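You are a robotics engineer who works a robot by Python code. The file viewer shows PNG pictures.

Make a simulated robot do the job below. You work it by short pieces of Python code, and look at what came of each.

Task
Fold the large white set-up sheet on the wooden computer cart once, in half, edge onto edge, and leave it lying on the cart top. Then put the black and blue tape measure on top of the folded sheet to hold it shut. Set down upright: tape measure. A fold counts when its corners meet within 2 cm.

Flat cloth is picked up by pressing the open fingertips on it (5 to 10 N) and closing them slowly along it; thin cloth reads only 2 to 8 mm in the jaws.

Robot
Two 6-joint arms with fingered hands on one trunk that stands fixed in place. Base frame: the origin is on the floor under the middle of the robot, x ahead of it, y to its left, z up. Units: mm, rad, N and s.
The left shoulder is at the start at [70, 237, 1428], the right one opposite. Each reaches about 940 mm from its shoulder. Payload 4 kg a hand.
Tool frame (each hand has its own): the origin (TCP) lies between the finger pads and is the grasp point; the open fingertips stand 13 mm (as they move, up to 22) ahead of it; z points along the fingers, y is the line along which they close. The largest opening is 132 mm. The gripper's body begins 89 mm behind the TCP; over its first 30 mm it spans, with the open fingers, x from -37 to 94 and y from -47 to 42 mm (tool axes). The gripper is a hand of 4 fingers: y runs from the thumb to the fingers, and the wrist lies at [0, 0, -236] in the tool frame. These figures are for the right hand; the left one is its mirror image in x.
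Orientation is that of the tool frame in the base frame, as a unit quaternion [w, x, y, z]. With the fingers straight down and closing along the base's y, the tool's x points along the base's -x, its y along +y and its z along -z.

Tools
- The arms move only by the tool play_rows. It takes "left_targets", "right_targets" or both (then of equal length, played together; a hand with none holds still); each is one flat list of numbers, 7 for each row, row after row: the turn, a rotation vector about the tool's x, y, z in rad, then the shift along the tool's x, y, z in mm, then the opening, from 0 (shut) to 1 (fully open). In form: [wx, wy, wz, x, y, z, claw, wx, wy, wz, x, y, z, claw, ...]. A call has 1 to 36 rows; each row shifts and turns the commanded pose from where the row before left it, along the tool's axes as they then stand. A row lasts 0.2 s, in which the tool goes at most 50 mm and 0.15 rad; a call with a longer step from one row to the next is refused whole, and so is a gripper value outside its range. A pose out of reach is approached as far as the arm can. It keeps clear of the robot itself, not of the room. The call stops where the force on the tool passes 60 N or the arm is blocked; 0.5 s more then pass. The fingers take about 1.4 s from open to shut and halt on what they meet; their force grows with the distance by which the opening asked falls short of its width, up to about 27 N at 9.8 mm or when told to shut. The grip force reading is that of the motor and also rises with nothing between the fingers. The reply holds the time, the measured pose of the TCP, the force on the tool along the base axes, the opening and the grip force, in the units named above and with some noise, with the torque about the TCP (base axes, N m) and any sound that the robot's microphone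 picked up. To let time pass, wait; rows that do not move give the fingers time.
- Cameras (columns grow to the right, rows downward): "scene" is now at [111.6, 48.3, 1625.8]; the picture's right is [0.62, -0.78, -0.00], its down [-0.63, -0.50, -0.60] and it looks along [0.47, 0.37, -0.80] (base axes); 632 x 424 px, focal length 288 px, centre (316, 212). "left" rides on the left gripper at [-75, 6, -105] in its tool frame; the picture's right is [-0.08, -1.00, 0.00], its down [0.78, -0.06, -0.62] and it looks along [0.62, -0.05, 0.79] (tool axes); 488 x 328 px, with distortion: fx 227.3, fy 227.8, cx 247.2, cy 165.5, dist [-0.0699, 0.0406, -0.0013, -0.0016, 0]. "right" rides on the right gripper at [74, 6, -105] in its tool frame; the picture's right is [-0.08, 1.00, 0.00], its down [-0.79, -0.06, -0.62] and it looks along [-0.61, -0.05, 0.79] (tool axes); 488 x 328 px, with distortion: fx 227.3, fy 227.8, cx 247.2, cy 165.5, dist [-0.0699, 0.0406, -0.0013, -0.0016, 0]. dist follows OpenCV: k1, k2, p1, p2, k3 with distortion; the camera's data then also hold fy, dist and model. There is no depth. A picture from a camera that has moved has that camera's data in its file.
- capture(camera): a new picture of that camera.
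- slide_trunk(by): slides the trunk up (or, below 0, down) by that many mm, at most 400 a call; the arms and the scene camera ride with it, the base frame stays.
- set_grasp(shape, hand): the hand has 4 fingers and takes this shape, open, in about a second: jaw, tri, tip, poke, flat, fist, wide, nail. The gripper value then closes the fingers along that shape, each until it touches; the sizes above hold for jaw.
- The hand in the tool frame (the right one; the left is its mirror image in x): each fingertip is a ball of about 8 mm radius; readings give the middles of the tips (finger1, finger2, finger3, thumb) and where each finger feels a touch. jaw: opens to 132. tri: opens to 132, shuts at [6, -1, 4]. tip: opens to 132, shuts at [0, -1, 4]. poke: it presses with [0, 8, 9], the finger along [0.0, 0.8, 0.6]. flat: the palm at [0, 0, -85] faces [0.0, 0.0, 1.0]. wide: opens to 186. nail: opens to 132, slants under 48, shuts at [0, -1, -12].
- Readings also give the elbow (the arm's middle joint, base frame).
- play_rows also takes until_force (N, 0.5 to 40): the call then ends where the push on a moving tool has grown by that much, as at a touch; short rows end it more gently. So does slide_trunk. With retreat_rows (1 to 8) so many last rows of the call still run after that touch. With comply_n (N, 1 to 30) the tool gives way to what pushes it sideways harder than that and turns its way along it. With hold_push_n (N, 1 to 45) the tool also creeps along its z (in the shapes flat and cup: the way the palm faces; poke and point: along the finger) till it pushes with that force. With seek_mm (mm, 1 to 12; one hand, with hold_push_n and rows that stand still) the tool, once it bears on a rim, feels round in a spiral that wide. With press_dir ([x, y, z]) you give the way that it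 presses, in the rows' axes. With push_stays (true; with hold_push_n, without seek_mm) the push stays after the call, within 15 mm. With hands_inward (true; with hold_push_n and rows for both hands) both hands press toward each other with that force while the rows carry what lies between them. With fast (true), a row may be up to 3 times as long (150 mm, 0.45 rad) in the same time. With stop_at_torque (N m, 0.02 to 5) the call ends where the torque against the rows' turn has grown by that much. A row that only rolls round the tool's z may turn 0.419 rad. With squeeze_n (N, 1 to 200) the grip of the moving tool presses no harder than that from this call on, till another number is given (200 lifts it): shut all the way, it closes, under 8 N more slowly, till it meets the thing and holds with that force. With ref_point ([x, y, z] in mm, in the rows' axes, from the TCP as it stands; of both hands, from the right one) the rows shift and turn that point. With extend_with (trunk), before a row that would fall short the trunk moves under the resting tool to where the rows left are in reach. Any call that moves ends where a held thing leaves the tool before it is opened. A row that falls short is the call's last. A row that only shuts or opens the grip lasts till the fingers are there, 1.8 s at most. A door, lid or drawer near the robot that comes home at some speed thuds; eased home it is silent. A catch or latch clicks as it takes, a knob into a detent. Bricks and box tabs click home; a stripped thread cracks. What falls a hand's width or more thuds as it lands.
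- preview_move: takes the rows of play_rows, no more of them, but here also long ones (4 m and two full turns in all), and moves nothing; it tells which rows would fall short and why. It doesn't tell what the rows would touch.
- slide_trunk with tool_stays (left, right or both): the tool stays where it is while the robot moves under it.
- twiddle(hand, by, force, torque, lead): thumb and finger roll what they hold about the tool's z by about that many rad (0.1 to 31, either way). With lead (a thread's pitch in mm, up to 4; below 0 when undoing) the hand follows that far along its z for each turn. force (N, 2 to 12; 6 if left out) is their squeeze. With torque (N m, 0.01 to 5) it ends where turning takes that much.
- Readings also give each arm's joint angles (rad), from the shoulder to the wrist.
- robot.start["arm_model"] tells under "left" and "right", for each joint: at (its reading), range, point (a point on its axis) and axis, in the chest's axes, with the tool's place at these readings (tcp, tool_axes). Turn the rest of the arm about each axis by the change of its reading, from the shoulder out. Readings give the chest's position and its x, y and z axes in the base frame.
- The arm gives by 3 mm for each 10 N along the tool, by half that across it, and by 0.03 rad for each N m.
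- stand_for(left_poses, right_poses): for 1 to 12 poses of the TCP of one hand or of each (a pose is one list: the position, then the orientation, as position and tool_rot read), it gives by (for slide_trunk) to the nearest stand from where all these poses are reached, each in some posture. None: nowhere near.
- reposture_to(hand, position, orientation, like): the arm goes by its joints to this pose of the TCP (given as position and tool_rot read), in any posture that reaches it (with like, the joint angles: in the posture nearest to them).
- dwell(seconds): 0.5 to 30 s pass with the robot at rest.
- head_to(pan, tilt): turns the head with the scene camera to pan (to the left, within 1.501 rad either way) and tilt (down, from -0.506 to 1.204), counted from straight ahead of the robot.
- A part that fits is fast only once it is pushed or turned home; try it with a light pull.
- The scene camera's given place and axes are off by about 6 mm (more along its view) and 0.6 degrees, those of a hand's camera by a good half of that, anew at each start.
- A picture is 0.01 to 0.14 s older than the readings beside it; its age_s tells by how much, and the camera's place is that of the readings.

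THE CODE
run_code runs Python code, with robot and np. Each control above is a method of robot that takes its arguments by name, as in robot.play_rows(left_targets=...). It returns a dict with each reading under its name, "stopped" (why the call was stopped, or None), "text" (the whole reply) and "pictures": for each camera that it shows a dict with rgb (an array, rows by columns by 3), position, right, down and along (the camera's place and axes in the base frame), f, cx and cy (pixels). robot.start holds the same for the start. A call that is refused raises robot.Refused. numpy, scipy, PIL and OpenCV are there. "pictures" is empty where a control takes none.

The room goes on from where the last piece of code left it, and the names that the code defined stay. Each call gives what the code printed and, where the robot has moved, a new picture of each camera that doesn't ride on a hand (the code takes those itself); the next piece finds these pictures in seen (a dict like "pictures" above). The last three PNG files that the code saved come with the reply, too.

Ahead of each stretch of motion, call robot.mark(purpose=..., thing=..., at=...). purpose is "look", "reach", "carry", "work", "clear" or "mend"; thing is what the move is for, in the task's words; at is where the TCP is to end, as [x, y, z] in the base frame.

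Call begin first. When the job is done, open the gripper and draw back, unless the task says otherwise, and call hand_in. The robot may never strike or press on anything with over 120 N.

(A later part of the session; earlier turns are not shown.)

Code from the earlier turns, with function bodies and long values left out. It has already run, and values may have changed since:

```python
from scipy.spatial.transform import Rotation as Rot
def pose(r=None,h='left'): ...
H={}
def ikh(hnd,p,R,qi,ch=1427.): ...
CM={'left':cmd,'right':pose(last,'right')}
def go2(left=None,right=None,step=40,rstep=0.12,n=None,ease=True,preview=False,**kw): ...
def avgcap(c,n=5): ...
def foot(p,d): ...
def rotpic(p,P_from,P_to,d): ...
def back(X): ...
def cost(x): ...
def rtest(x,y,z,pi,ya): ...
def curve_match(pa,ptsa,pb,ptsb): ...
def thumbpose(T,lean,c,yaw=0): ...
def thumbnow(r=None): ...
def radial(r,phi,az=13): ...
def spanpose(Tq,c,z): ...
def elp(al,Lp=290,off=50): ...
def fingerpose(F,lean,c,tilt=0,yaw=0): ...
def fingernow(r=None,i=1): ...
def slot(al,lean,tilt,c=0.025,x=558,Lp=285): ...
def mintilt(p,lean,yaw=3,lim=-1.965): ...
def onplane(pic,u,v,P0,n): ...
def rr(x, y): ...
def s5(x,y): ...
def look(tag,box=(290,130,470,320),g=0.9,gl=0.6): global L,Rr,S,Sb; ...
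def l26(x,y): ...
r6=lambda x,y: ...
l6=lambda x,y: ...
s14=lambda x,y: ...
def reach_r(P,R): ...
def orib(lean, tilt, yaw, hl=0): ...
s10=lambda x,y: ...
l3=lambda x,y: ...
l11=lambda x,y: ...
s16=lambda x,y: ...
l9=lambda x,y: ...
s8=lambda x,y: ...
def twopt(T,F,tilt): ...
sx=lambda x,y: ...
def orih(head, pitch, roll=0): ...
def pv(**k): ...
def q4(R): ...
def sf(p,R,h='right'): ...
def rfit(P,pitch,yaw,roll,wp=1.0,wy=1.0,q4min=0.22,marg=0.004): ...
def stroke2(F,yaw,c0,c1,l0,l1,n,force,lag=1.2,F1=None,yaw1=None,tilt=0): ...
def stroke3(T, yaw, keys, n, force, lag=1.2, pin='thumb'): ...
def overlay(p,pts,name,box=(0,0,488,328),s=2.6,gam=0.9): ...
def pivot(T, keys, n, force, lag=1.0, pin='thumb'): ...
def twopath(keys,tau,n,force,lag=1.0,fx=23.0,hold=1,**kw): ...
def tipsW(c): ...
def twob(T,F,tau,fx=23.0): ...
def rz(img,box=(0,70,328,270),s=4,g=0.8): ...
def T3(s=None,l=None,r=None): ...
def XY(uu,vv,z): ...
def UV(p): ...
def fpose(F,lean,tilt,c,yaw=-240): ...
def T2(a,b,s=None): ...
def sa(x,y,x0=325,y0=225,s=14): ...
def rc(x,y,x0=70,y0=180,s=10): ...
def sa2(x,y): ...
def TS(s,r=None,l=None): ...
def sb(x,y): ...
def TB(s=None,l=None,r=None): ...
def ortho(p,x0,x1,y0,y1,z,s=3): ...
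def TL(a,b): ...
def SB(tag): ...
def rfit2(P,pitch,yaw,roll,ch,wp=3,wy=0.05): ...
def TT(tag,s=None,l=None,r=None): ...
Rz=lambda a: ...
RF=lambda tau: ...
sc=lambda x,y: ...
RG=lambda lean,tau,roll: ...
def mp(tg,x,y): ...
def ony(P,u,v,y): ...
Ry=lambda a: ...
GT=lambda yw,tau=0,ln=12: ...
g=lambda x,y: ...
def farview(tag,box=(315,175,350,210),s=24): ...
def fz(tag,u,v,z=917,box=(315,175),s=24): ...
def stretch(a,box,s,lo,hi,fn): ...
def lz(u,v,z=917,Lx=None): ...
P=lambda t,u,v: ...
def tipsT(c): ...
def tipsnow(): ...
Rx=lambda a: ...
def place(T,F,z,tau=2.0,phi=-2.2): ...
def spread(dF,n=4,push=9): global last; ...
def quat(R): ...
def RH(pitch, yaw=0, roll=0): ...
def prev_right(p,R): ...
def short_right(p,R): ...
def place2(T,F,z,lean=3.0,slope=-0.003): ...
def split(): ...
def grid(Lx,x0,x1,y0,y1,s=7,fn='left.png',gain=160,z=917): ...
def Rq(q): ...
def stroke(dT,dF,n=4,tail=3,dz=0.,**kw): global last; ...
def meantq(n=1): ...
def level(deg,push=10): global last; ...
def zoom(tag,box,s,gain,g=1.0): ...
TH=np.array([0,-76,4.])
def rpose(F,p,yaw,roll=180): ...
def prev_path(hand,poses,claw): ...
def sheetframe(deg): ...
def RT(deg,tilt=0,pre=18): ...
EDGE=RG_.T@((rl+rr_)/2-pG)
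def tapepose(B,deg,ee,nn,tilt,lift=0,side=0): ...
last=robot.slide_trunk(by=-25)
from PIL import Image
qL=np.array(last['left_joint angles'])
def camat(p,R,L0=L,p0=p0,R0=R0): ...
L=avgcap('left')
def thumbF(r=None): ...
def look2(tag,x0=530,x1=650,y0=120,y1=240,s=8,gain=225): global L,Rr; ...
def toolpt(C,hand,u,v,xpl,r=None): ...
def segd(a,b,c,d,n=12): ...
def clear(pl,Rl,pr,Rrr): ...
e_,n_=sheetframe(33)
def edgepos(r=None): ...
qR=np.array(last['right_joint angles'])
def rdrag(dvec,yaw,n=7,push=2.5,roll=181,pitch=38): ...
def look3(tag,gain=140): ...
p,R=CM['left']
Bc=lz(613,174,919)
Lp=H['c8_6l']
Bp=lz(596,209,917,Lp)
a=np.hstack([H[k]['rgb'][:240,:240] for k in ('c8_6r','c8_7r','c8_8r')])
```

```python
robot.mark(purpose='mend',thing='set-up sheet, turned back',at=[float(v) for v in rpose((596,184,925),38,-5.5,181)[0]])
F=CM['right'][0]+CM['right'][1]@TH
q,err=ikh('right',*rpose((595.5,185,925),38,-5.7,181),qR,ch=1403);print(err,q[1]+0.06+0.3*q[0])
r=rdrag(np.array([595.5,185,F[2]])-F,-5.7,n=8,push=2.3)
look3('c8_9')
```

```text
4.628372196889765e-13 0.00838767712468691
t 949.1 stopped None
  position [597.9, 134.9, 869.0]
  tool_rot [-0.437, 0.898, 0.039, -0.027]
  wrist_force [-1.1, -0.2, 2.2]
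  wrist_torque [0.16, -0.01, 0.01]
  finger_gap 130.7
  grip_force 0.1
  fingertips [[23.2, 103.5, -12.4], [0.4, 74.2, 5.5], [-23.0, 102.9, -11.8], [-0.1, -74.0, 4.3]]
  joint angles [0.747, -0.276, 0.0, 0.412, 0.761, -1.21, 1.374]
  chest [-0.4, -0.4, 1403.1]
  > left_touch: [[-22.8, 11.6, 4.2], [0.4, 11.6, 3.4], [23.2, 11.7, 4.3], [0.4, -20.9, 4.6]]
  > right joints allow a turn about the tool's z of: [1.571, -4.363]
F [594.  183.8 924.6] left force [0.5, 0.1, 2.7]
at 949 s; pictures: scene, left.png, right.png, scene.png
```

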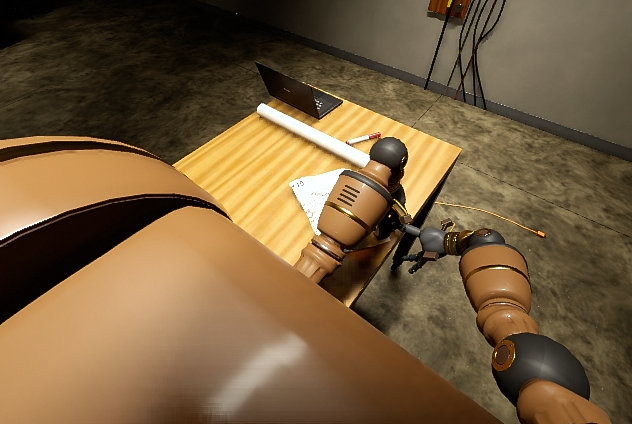

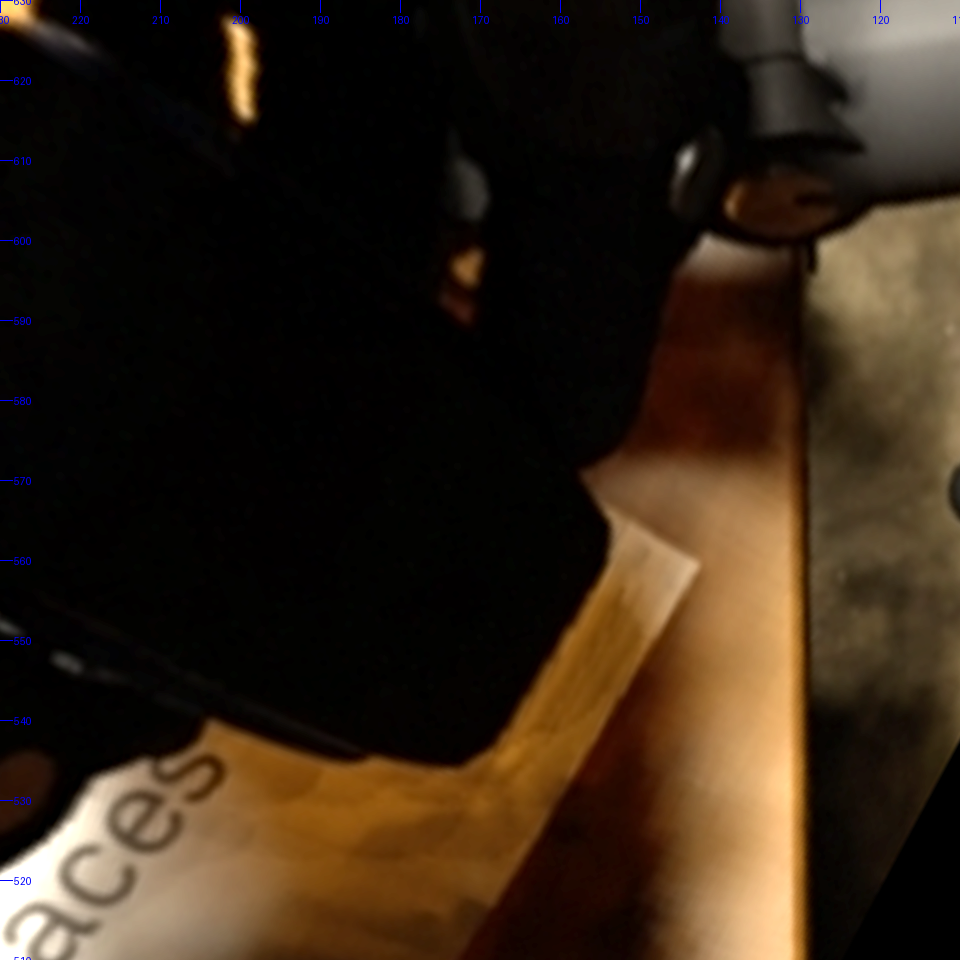

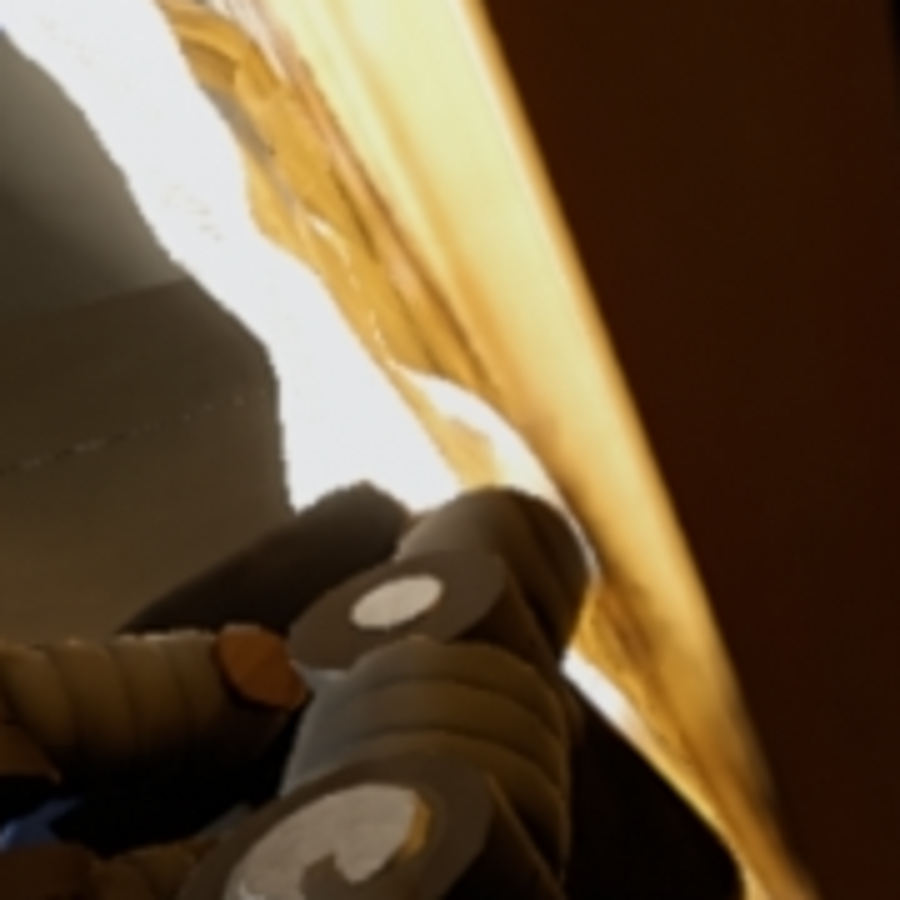

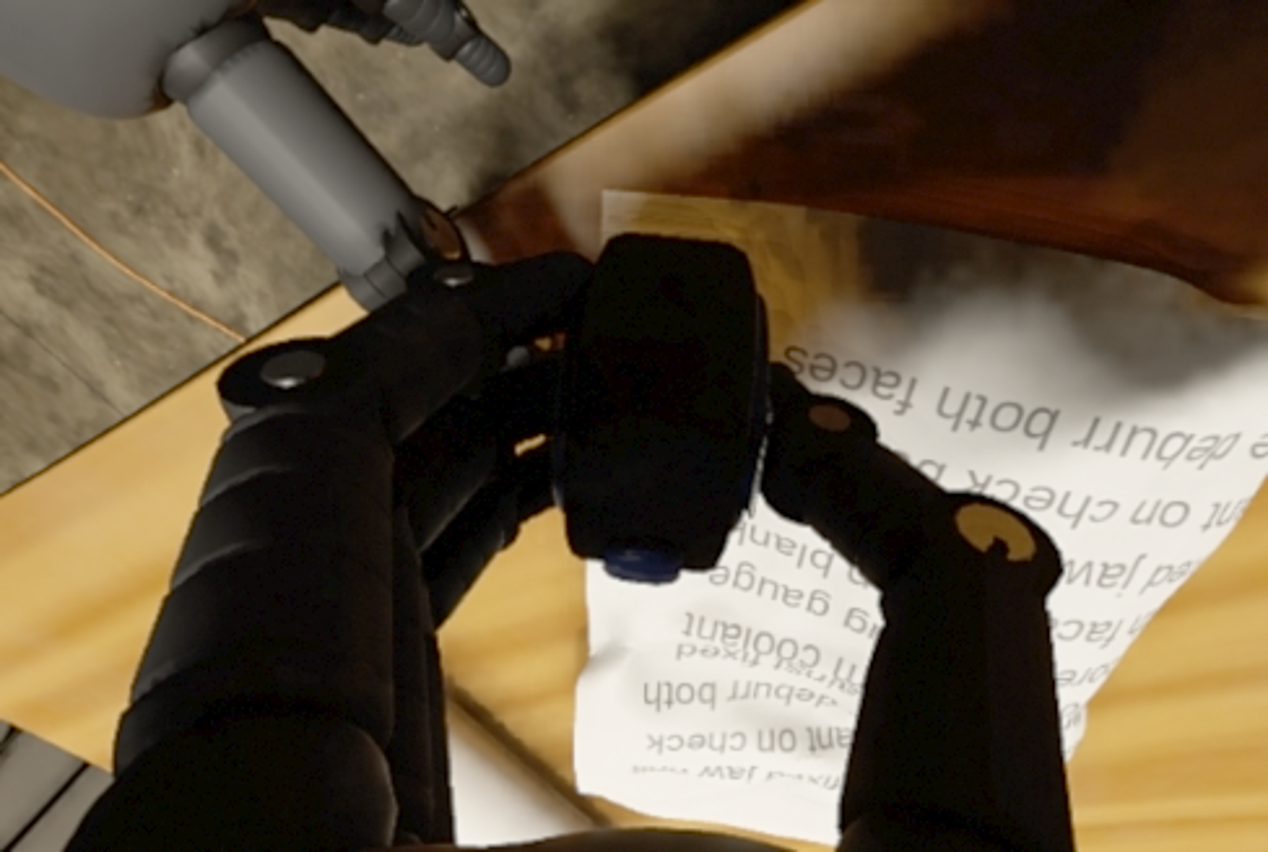

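```python
Bc=lz(603,190,917);E=edgepos();print('B',Bc,'edge',E,(E-Bc)@e_,(E-Bc)@n_)
pm,Rm=pose(last,'left')
print('measured vs nominal rot',np.degrees(Rot.from_matrix(Rm@RT(33,15).T).as_rotvec())@np.c_[e_,n_,[0,0,1]])
pc,Rc=CM['left']
print('CM vs nominal rot',np.degrees(Rot.from_matrix(Rc@RT(33,15).T).as_rotvec())@np.c_[e_,n_,[0,0,1]],pc-pm)
def lpose(dE,side=0,tilt=0,yaw=0):
    # move the commanded left pose: shift the tape's rear edge by dE, turn about it
    pc,Rc=CM['left'];T=Rot.from_rotvec(np.radians(side*e_-tilt*n_-yaw*np.array([0,0,1.]))).as_matrix()
    Ec=pc+Rc@EDGE;Rn=T@Rc
    return Ec+np.array(dE,float)-Rn@EDGE,Rn
dE=e_*(3.5-(E-Bc)@e_)+n_*(18-(E-Bc)@n_)
for s in (2,3.5,5):
    w=lpose(dE+[0,0,7],side=s);q,err=ikh('left',*w,qL,ch=1403);print(s,err,q.round(3),q[1]+0.06+0.3*q[0])
print(np.round(lpose([0,0,0],tilt=5)[1]-Rot.from_matrix(RT(33,20)@RT(33,15).T).as_matrix()@Rc,3))
```

```text
B [559.53 142.47 917.  ] edge [550.9  162.04 913.7 ] 11.708345286401418 17.898067711882142
measured vs nominal rot [-0.82  0.31 -0.01]
CM vs nominal rot [-0.98 -0.   -0.15] [-0.3 -0.1 -3.6]
2 3.671177218865108e-13 [ 0.37 -0.12  0.    1.64 -0.02 -1.96 -0.54] 0.05250659301724149
3.5 1.6926250765682913e-13 [ 0.39 -0.13  0.    1.61 -0.04 -1.98 -0.55] 0.04950915088201903
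5 1.4544594432554775e-13 [ 0.4  -0.13  0.    1.59 -0.07 -1.99 -0.55] 0.046960336612303366
[[ 0.  0.  0.]
 [ 0. -0. -0.]
 [-0.  0. -0.]]
at 949 s; pictures: none, as the robot has not moved
```

```python
wu=lpose([0,0,9]);wv=lpose(dE+[0,0,9],side=3.5);wd=lpose(dE+[0,0,-4],side=3.5)
robot.mark(purpose='work',thing='set-up sheet, upper corner held with the tape measure',at=[float(v) for v in lpose(dE,side=3.5)[0]])
r=go2(left=[(*wu,0.0),(*wv,0.0)],step=4,rstep=0.03)
L=avgcap('left',2);Bc=lz(603,190,917);print('edge',edgepos())
grid(L,510,630,110,230,s=8,fn='left.png',gain=140)
Image.fromarray(np.clip(255*(L['rgb']/255.)**0.6,0,255).astype(np.uint8)).resize((int(488*2.6),int(328*2.6)),Image.BICUBIC).save('scene.png')
```

```text
t 950.8 stopped None
  position [561.0, 173.0, 966.8]
  tool_rot [0.041, 0.878, 0.477, -0.009]
  wrist_force [0.3, 0.7, -3.1]
  wrist_torque [-0.01, -0.02, 0.02]
  finger_gap 28.0
  grip_force 27.5
  fingertips [[-23.2, 17.3, 5.2], [-0.3, 16.5, 5.0], [23.4, 17.1, 4.4], [-0.2, -26.0, 3.4]]
  joint angles [0.387, -0.124, 0.0, 1.625, -0.04, -1.988, -0.545]
  chest [0.4, -0.2, 1403.1]
  > left_touch: [[-23.1, 12.1, 3.6], [0.0, 11.9, 3.8], [23.2, 12.5, 4.2], [-0.3, -18.8, 4.4]]
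  > left joints allow a turn about the tool's z of: [2.443, -3.491]
edge [546.03 156.82 919.77]
at 951 s; pictures: scene, left.png, scene.png
```

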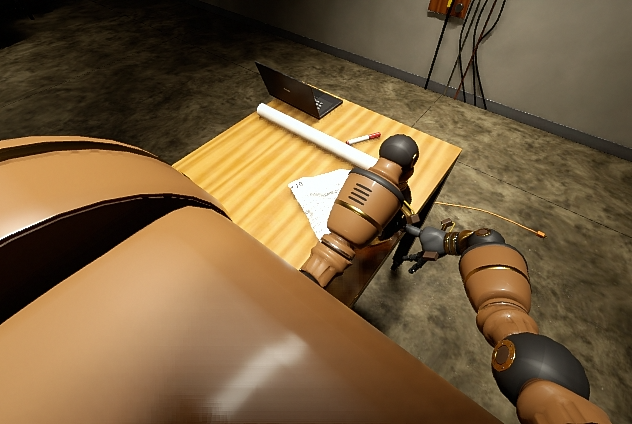

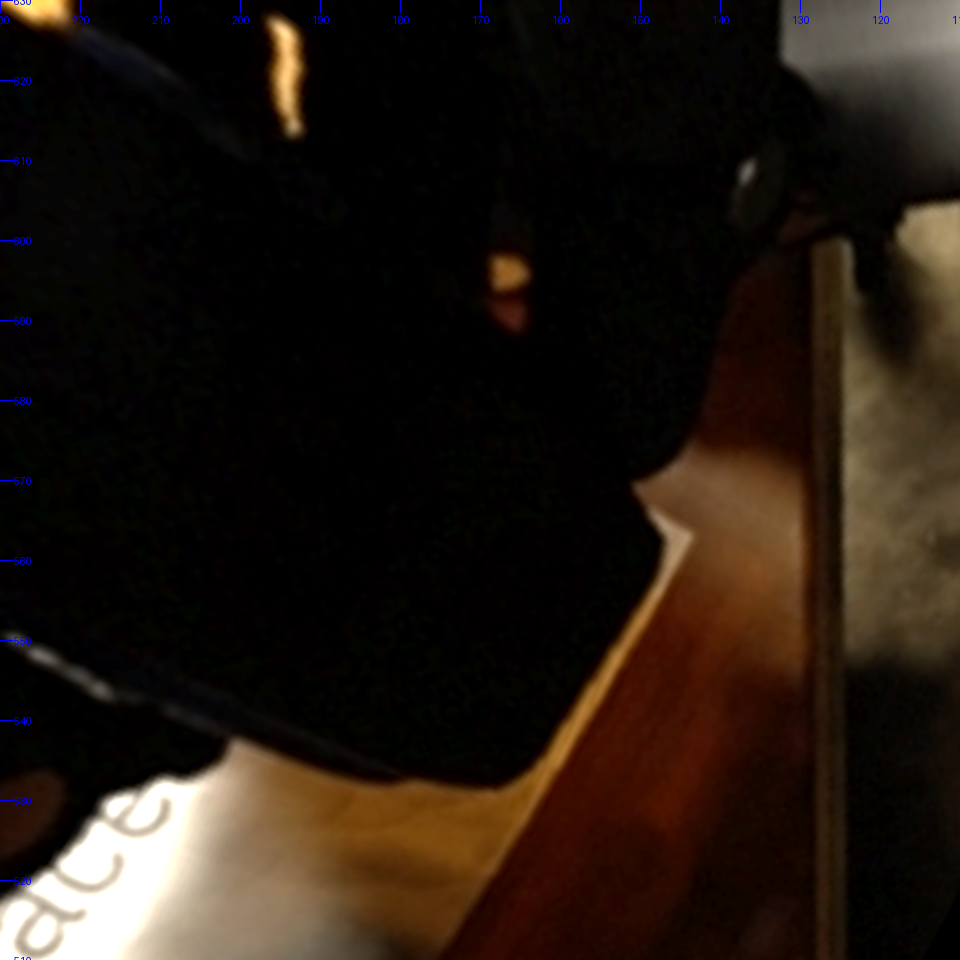

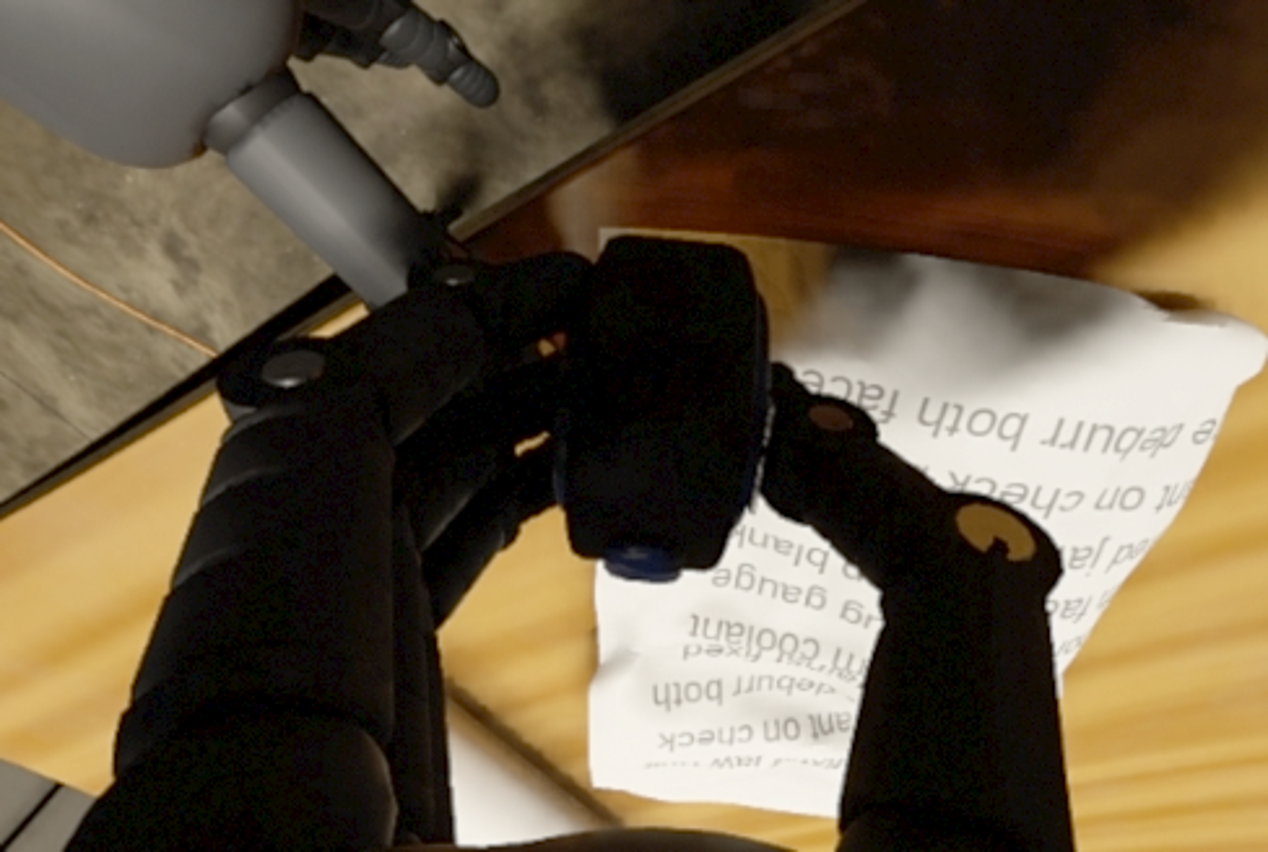

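```python
r0=robot.dwell(seconds=0.6);f0=np.array(r0['left_wrist_force']);t0=np.array(r0['left_wrist_torque']);print(f0,t0)
wd=lpose(-2*n_+0.5*e_+[0,0,-14])
wm=lpose(-2*n_+0.5*e_+[0,0,-3])
r=go2(left=[(*wm,0.0)],n=2)
r=go2(left=[(*wd,0.0)],n=11,ease=False,until_force=4)
def lcontact():
    r=robot.dwell(seconds=0.8);global last;last=r
    f=np.array(r['left_wrist_force'])-np.array([0,0,-2.2]);t=np.array(r['left_wrist_torque'])-t0
    p,R=pose(r,'left');h=915.5-p[2]
    rx=(h*f[0]-t[1]*1000)/f[2];ry=(t[0]*1000+h*f[1])/f[2]
    c=p+[rx,ry,h];E=edgepos(r)
    print('f',f.round(1),'t',t.round(3),'contact rel edge e,n',((c-E)@e_).round(1),((c-E)@n_).round(1),'right f',r['right_wrist_force'])
lcontact()
look3('c8_10')
```

```text
[ 0.8  0.1 -1.6] [-0.05 -0.02 -0.01]
t 952.1 stopped None
  position [562.9, 171.2, 963.5]
  tool_rot [0.04, 0.877, 0.478, -0.01]
  wrist_force [0.5, -0.2, -3.2]
  wrist_torque [-0.05, 0.02, 0.01]
  finger_gap 28.0
  grip_force 27.6
  fingertips [[-23.2, 17.3, 5.2], [-0.3, 16.5, 5.0], [23.4, 17.1, 4.4], [-0.2, -26.0, 3.4]]
  joint angles [0.387, -0.126, 0.0, 1.614, -0.042, -1.979, -0.545]
  chest [0.3, -0.3, 1403.1]
  > left_touch: [[-23.2, 12.4, 4.4], [0.5, 11.4, 3.5], [23.4, 12.5, 3.9], [0.2, -20.2, 4.2]]
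  > left joints allow a turn about the tool's z of: [2.443, -3.491]
t 954.0 stopped stopped in row 7 (left hand): the force on the tool changed by as much as was asked; the commanded pose now lies on the row's line, as far along as the tool got
  position [562.0, 170.4, 960.6]
  tool_rot [0.041, 0.878, 0.477, -0.01]
  wrist_force [-0.2, 0.2, -1.3]
  wrist_torque [-0.04, 0.01, 0.03]
  finger_gap 27.8
  grip_force 27.0
  fingertips [[-23.2, 17.3, 5.2], [-0.3, 16.5, 5.0], [23.4, 17.1, 4.4], [-0.2, -26.0, 3.4]]
  joint angles [0.384, -0.124, 0.0, 1.609, -0.038, -1.969, -0.545]
  chest [0.1, -0.1, 1403.1]
  > left_touch: [[-23.3, 11.6, 3.9], [-0.2, 12.9, 4.1], [22.9, 11.9, 4.0], [0.5, -19.6, 4.1]]
  > right_touch: [-, -, -, [-6.0, -81.5, 9.5]]
  > left joints allow a turn about the tool's z of: [2.443, -3.491]
  > stopped in row 7 (left hand): the force on the tool changed by as much as was asked; the commanded pose now lies on the row's line, as far along as the tool got
f [-0.8 -0.4  0.7] t [-0.01  0.01  0.04] contact rel edge e,n 51.7 -28.8 right f [0.5, 0.5, 2.9]
at 955 s; pictures: scene, left.png, right.png, scene.png
```

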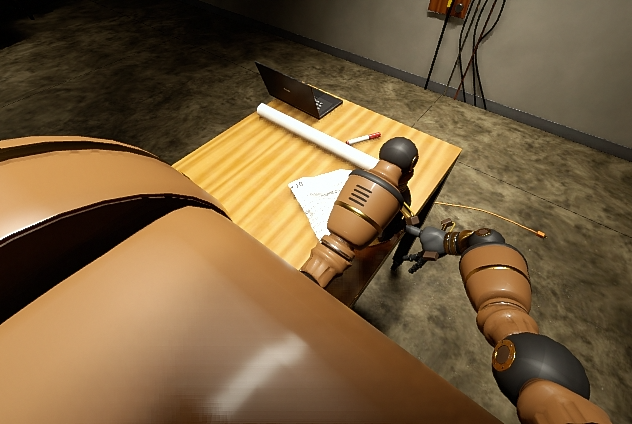

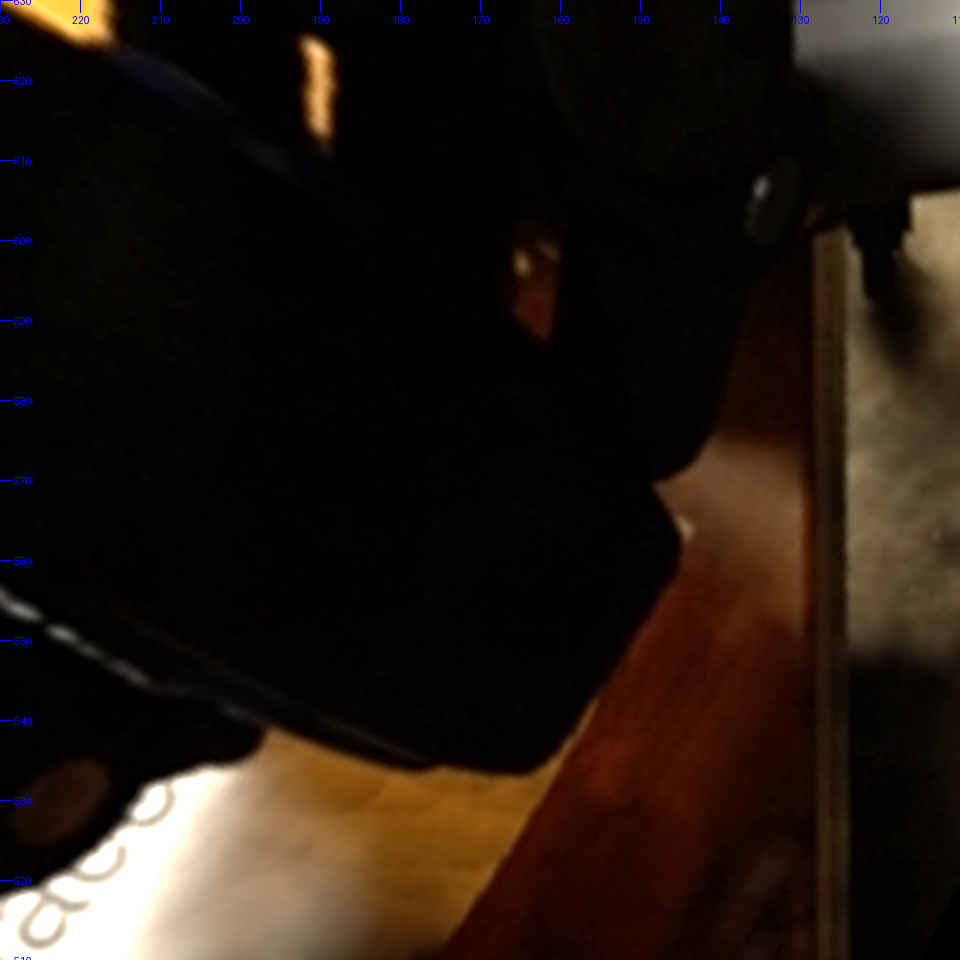

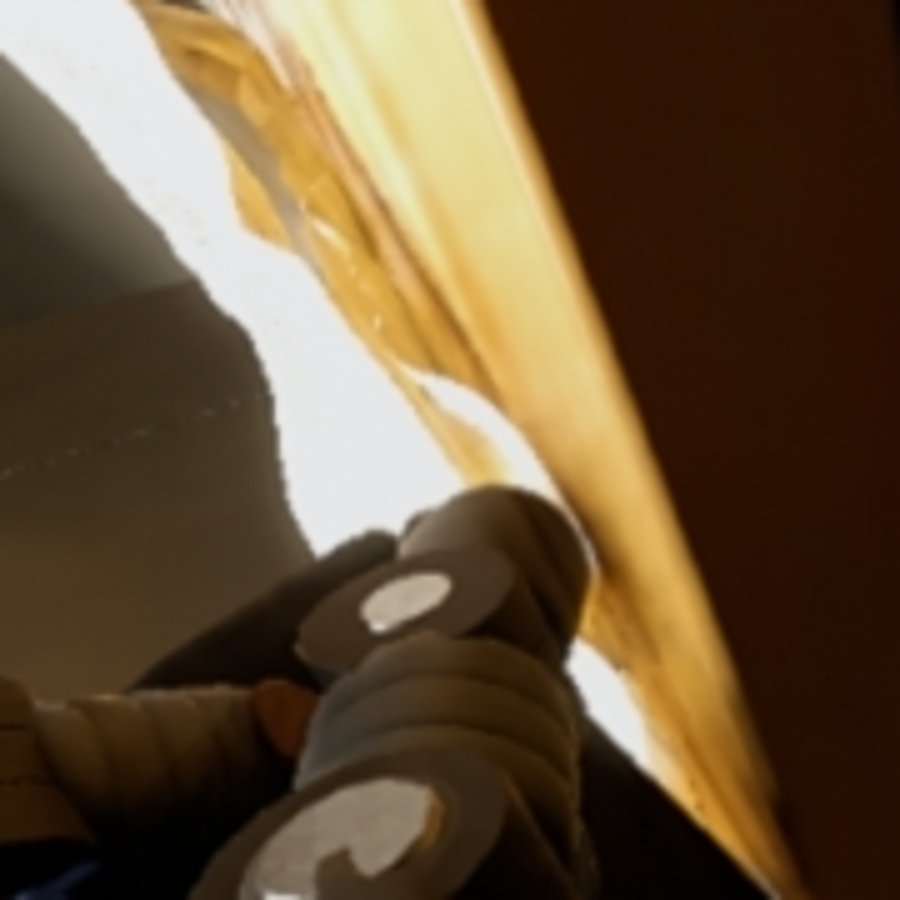

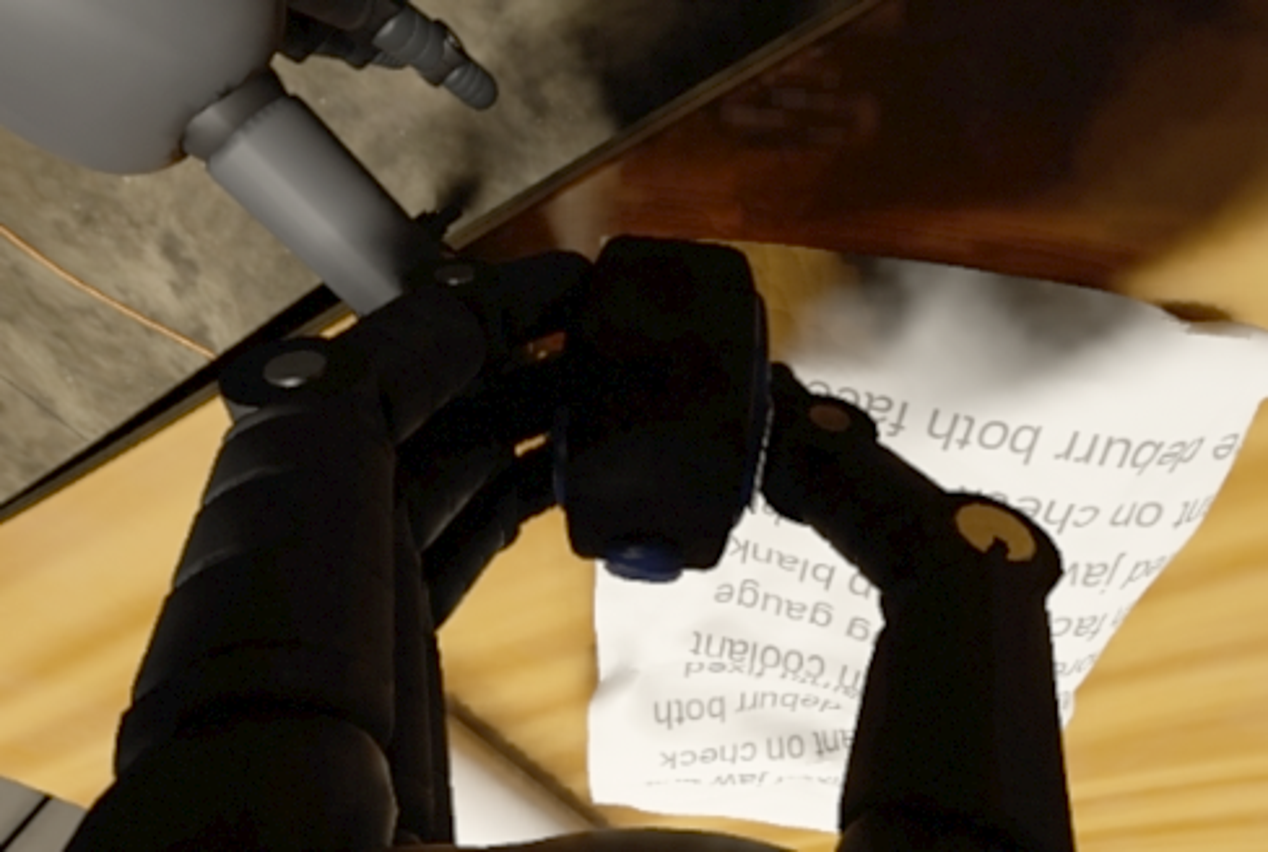

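```python
d=4.5*n_+1.5*e_
wu=lpose([0,0,5]);wv=lpose(d+[0,0,5]);wd=lpose(d+[0,0,-7])
r=go2(left=[(*wu,0.0),(*wv,0.0)],step=4)
r=go2(left=[(*wd,0.0)],n=12,ease=False,until_force=3.5)
print('edge',edgepos())
r=go2(left=[(*lpose([0,0,-1.5]),0.0)],n=2)
lcontact();print('edge',edgepos())
look3('c8_11')
```

```text
t 956.0 stopped None
  position [560.3, 174.9, 965.9]
  tool_rot [0.041, 0.878, 0.477, -0.01]
  wrist_force [-0.4, -0.2, -3.7]
  wrist_torque [0.0, -0.02, 0.0]
  finger_gap 27.8
  grip_force 27.1
  fingertips [[-23.2, 17.3, 5.2], [-0.3, 16.5, 5.0], [23.4, 17.1, 4.4], [-0.2, -25.6, 2.9]]
  joint angles [0.38, -0.117, 0.0, 1.63, -0.033, -1.986, -0.545]
  chest [0.2, -0.1, 1403.1]
  > left_touch: [[-22.6, 12.5, 5.6], [-0.1, 12.4, 3.7], [23.0, 12.2, 3.6], [0.1, -19.9, 3.9]]
  > left joints allow a turn about the tool's z of: [2.443, -3.491]
t 958.0 stopped stopped in row 8 (left hand): the force on the tool changed by as much as was asked; the commanded pose now lies on the row's line, as far along as the tool got
  position [560.3, 175.1, 960.7]
  tool_rot [0.041, 0.877, 0.478, -0.009]
  wrist_force [0.9, -0.1, -2.2]
  wrist_torque [-0.03, 0.02, -0.02]
  finger_gap 27.8
  grip_force 27.3
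  fingertips [[-23.2, 17.3, 5.2], [-0.3, 16.5, 5.0], [23.4, 17.1, 4.4], [-0.2, -25.6, 2.9]]
  joint angles [0.379, -0.115, 0.0, 1.621, -0.03, -1.974, -0.545]
  chest [0.2, -0.1, 1403.1]
  > left_touch: [[-22.6, 11.9, 3.8], [0.1, 12.1, 3.7], [23.0, 11.7, 4.4], [-0.7, -19.8, 3.9]]
  > left joints allow a turn about the tool's z of: [2.443, -3.491]
  > stopped in row 8 (left hand): the force on the tool changed by as much as was asked; the commanded pose now lies on the row's line, as far along as the tool got
edge [545.37 158.88 913.67]
t 958.6 stopped None
  position [560.1, 174.6, 960.6]
  tool_rot [0.041, 0.878, 0.478, -0.008]
  wrist_force [0.9, 0.0, 0.0]
  wrist_torque [-0.05, 0.01, -0.02]
  finger_gap 27.8
  grip_force 27.0
  fingertips [[-23.2, 17.3, 5.2], [-0.3, 16.5, 5.0], [23.4, 17.1, 4.4], [-0.2, -25.6, 2.9]]
  joint angles [0.377, -0.115, 0.0, 1.621, -0.03, -1.972, -0.545]
  chest [-0.0, -0.3, 1403.2]
  > left_touch: [[-23.0, 11.6, 5.8], [-0.1, 12.1, 4.2], [22.9, 11.4, 5.0], [-0.3, -19.7, 3.6]]
  > left joints allow a turn about the tool's z of: [2.443, -3.491]
f [-0.1  1.3  3. ] t [-0.04  0.02 -0.02] contact rel edge e,n -8.9 -17.5 right f [0.4, -0.8, 1.7]
edge [545.03 159.32 914.37]
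at 959 s; pictures: scene, left.png, right.png, scene.png
```

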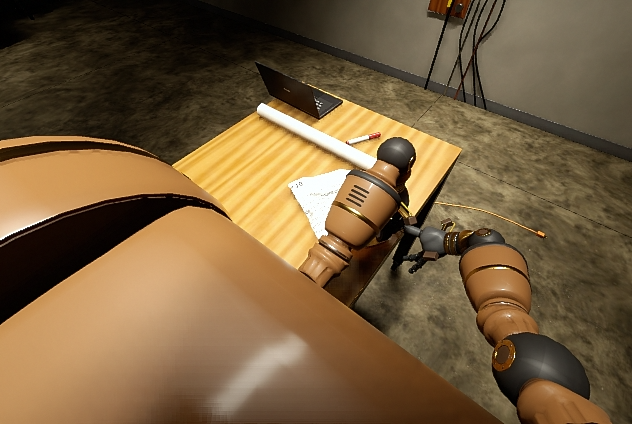

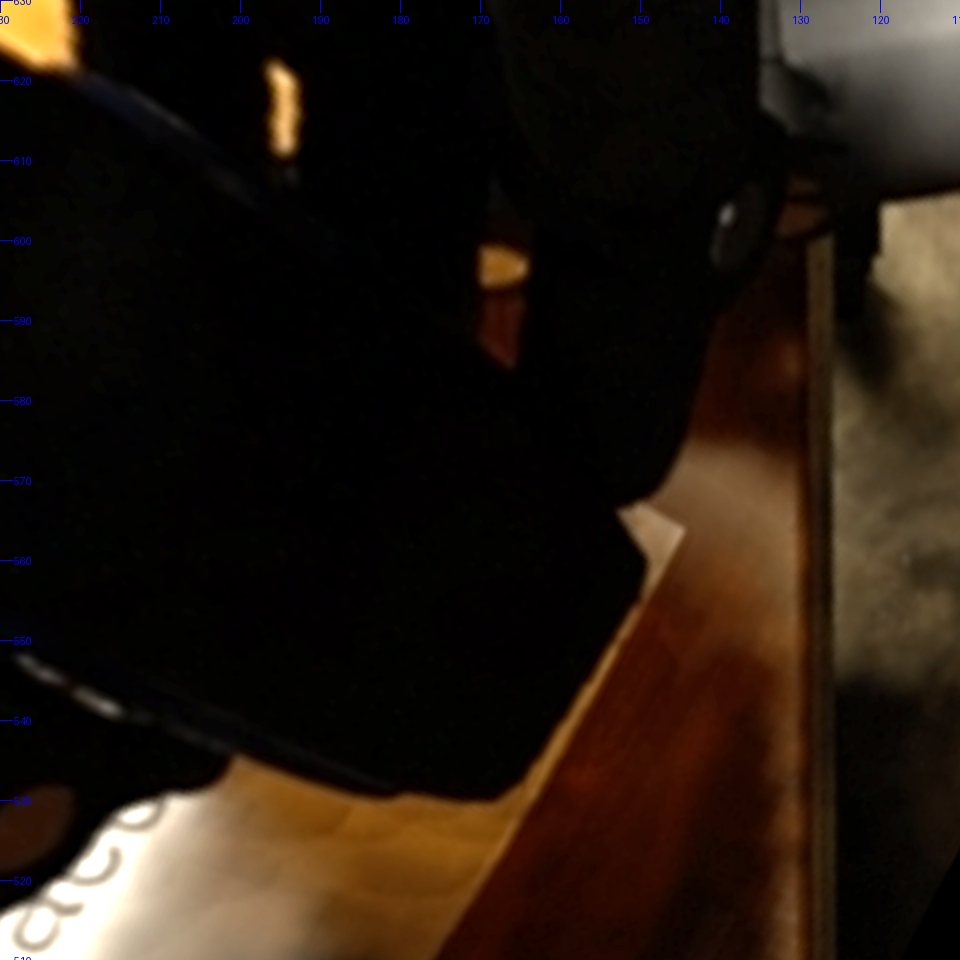

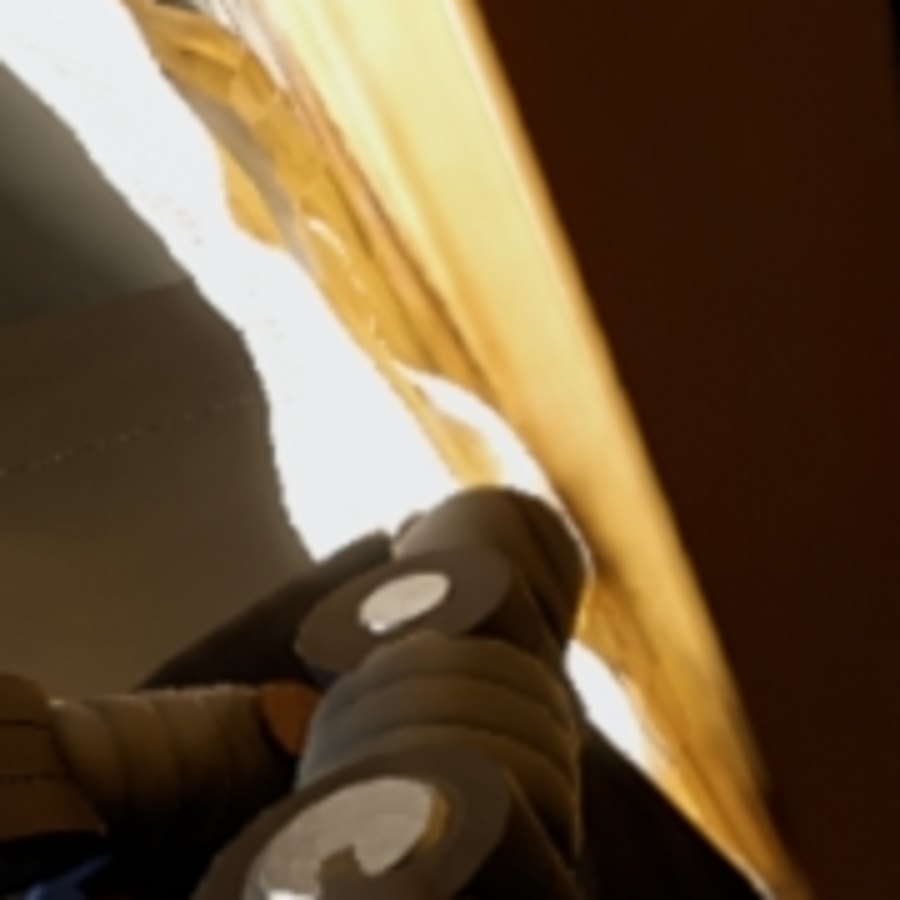

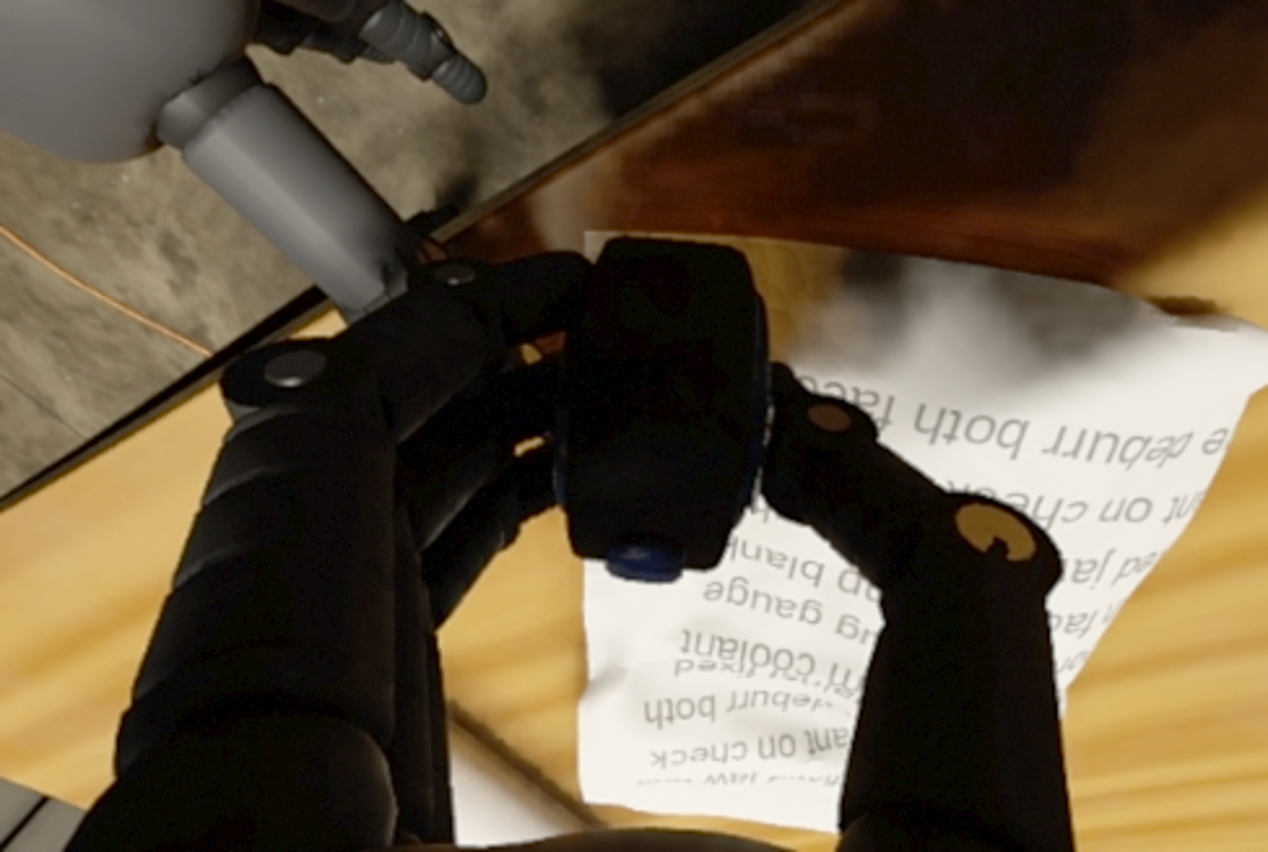

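```python
r=go2(left=[(*lpose([0,0,-1.3]),0.0)],n=2)
robot.mark(purpose='work',thing='set-up sheet, lower corner drawn under the upper corner',at=[float(v) for v in rpose((572,153,925),38,-11,181)[0]])
r=rdrag(-15*e_+0.5*n_,-8,n=6)
look3('c8_12')
```

```text
t 960.1 stopped None
  position [560.2, 175.7, 961.1]
  tool_rot [0.041, 0.878, 0.477, -0.009]
  wrist_force [0.5, 1.1, 2.9]
  wrist_torque [-0.08, 0.02, 0.03]
  finger_gap 28.1
  grip_force 27.0
  fingertips [[-23.2, 17.3, 5.2], [-0.3, 16.5, 5.0], [23.4, 17.1, 4.4], [-0.2, -25.6, 2.9]]
  joint angles [0.377, -0.115, 0.0, 1.62, -0.028, -1.97, -0.545]
  chest [-0.1, -0.1, 1403.2]
  > left_touch: [[-22.4, 11.9, 3.9], [0.3, 11.8, 4.6], [22.8, 12.4, 3.4], [-0.3, -20.1, 4.2]]
  > left joints allow a turn about the tool's z of: [2.443, -3.491]
t 961.8 stopped None
  position [592.6, 122.6, 866.6]
  tool_rot [-0.44, 0.896, 0.054, -0.034]
  wrist_force [0.8, 1.0, 2.0]
  wrist_torque [0.06, 0.03, -0.04]
  finger_gap 131.8
  grip_force 0.0
  fingertips [[23.2, 103.5, -12.4], [0.4, 74.2, 5.5], [-23.0, 102.9, -11.8], [0.7, -74.9, 3.4]]
  joint angles [0.728, -0.258, 0.0, 0.443, 0.766, -1.264, 1.349]
  chest [-0.0, -0.1, 1403.1]
  > left_touch: [[-22.8, 12.2, 4.3], [-0.7, 12.3, 4.1], [22.6, 11.7, 3.6], [0.0, -20.2, 3.8]]
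  > right joints allow a turn about the tool's z of: [1.571, -4.363]
F [587.9 170.8 923.8] left force [-0.4, 1.5, 3.8]
at 962 s; pictures: scene, left.png, right.png, scene.png
```

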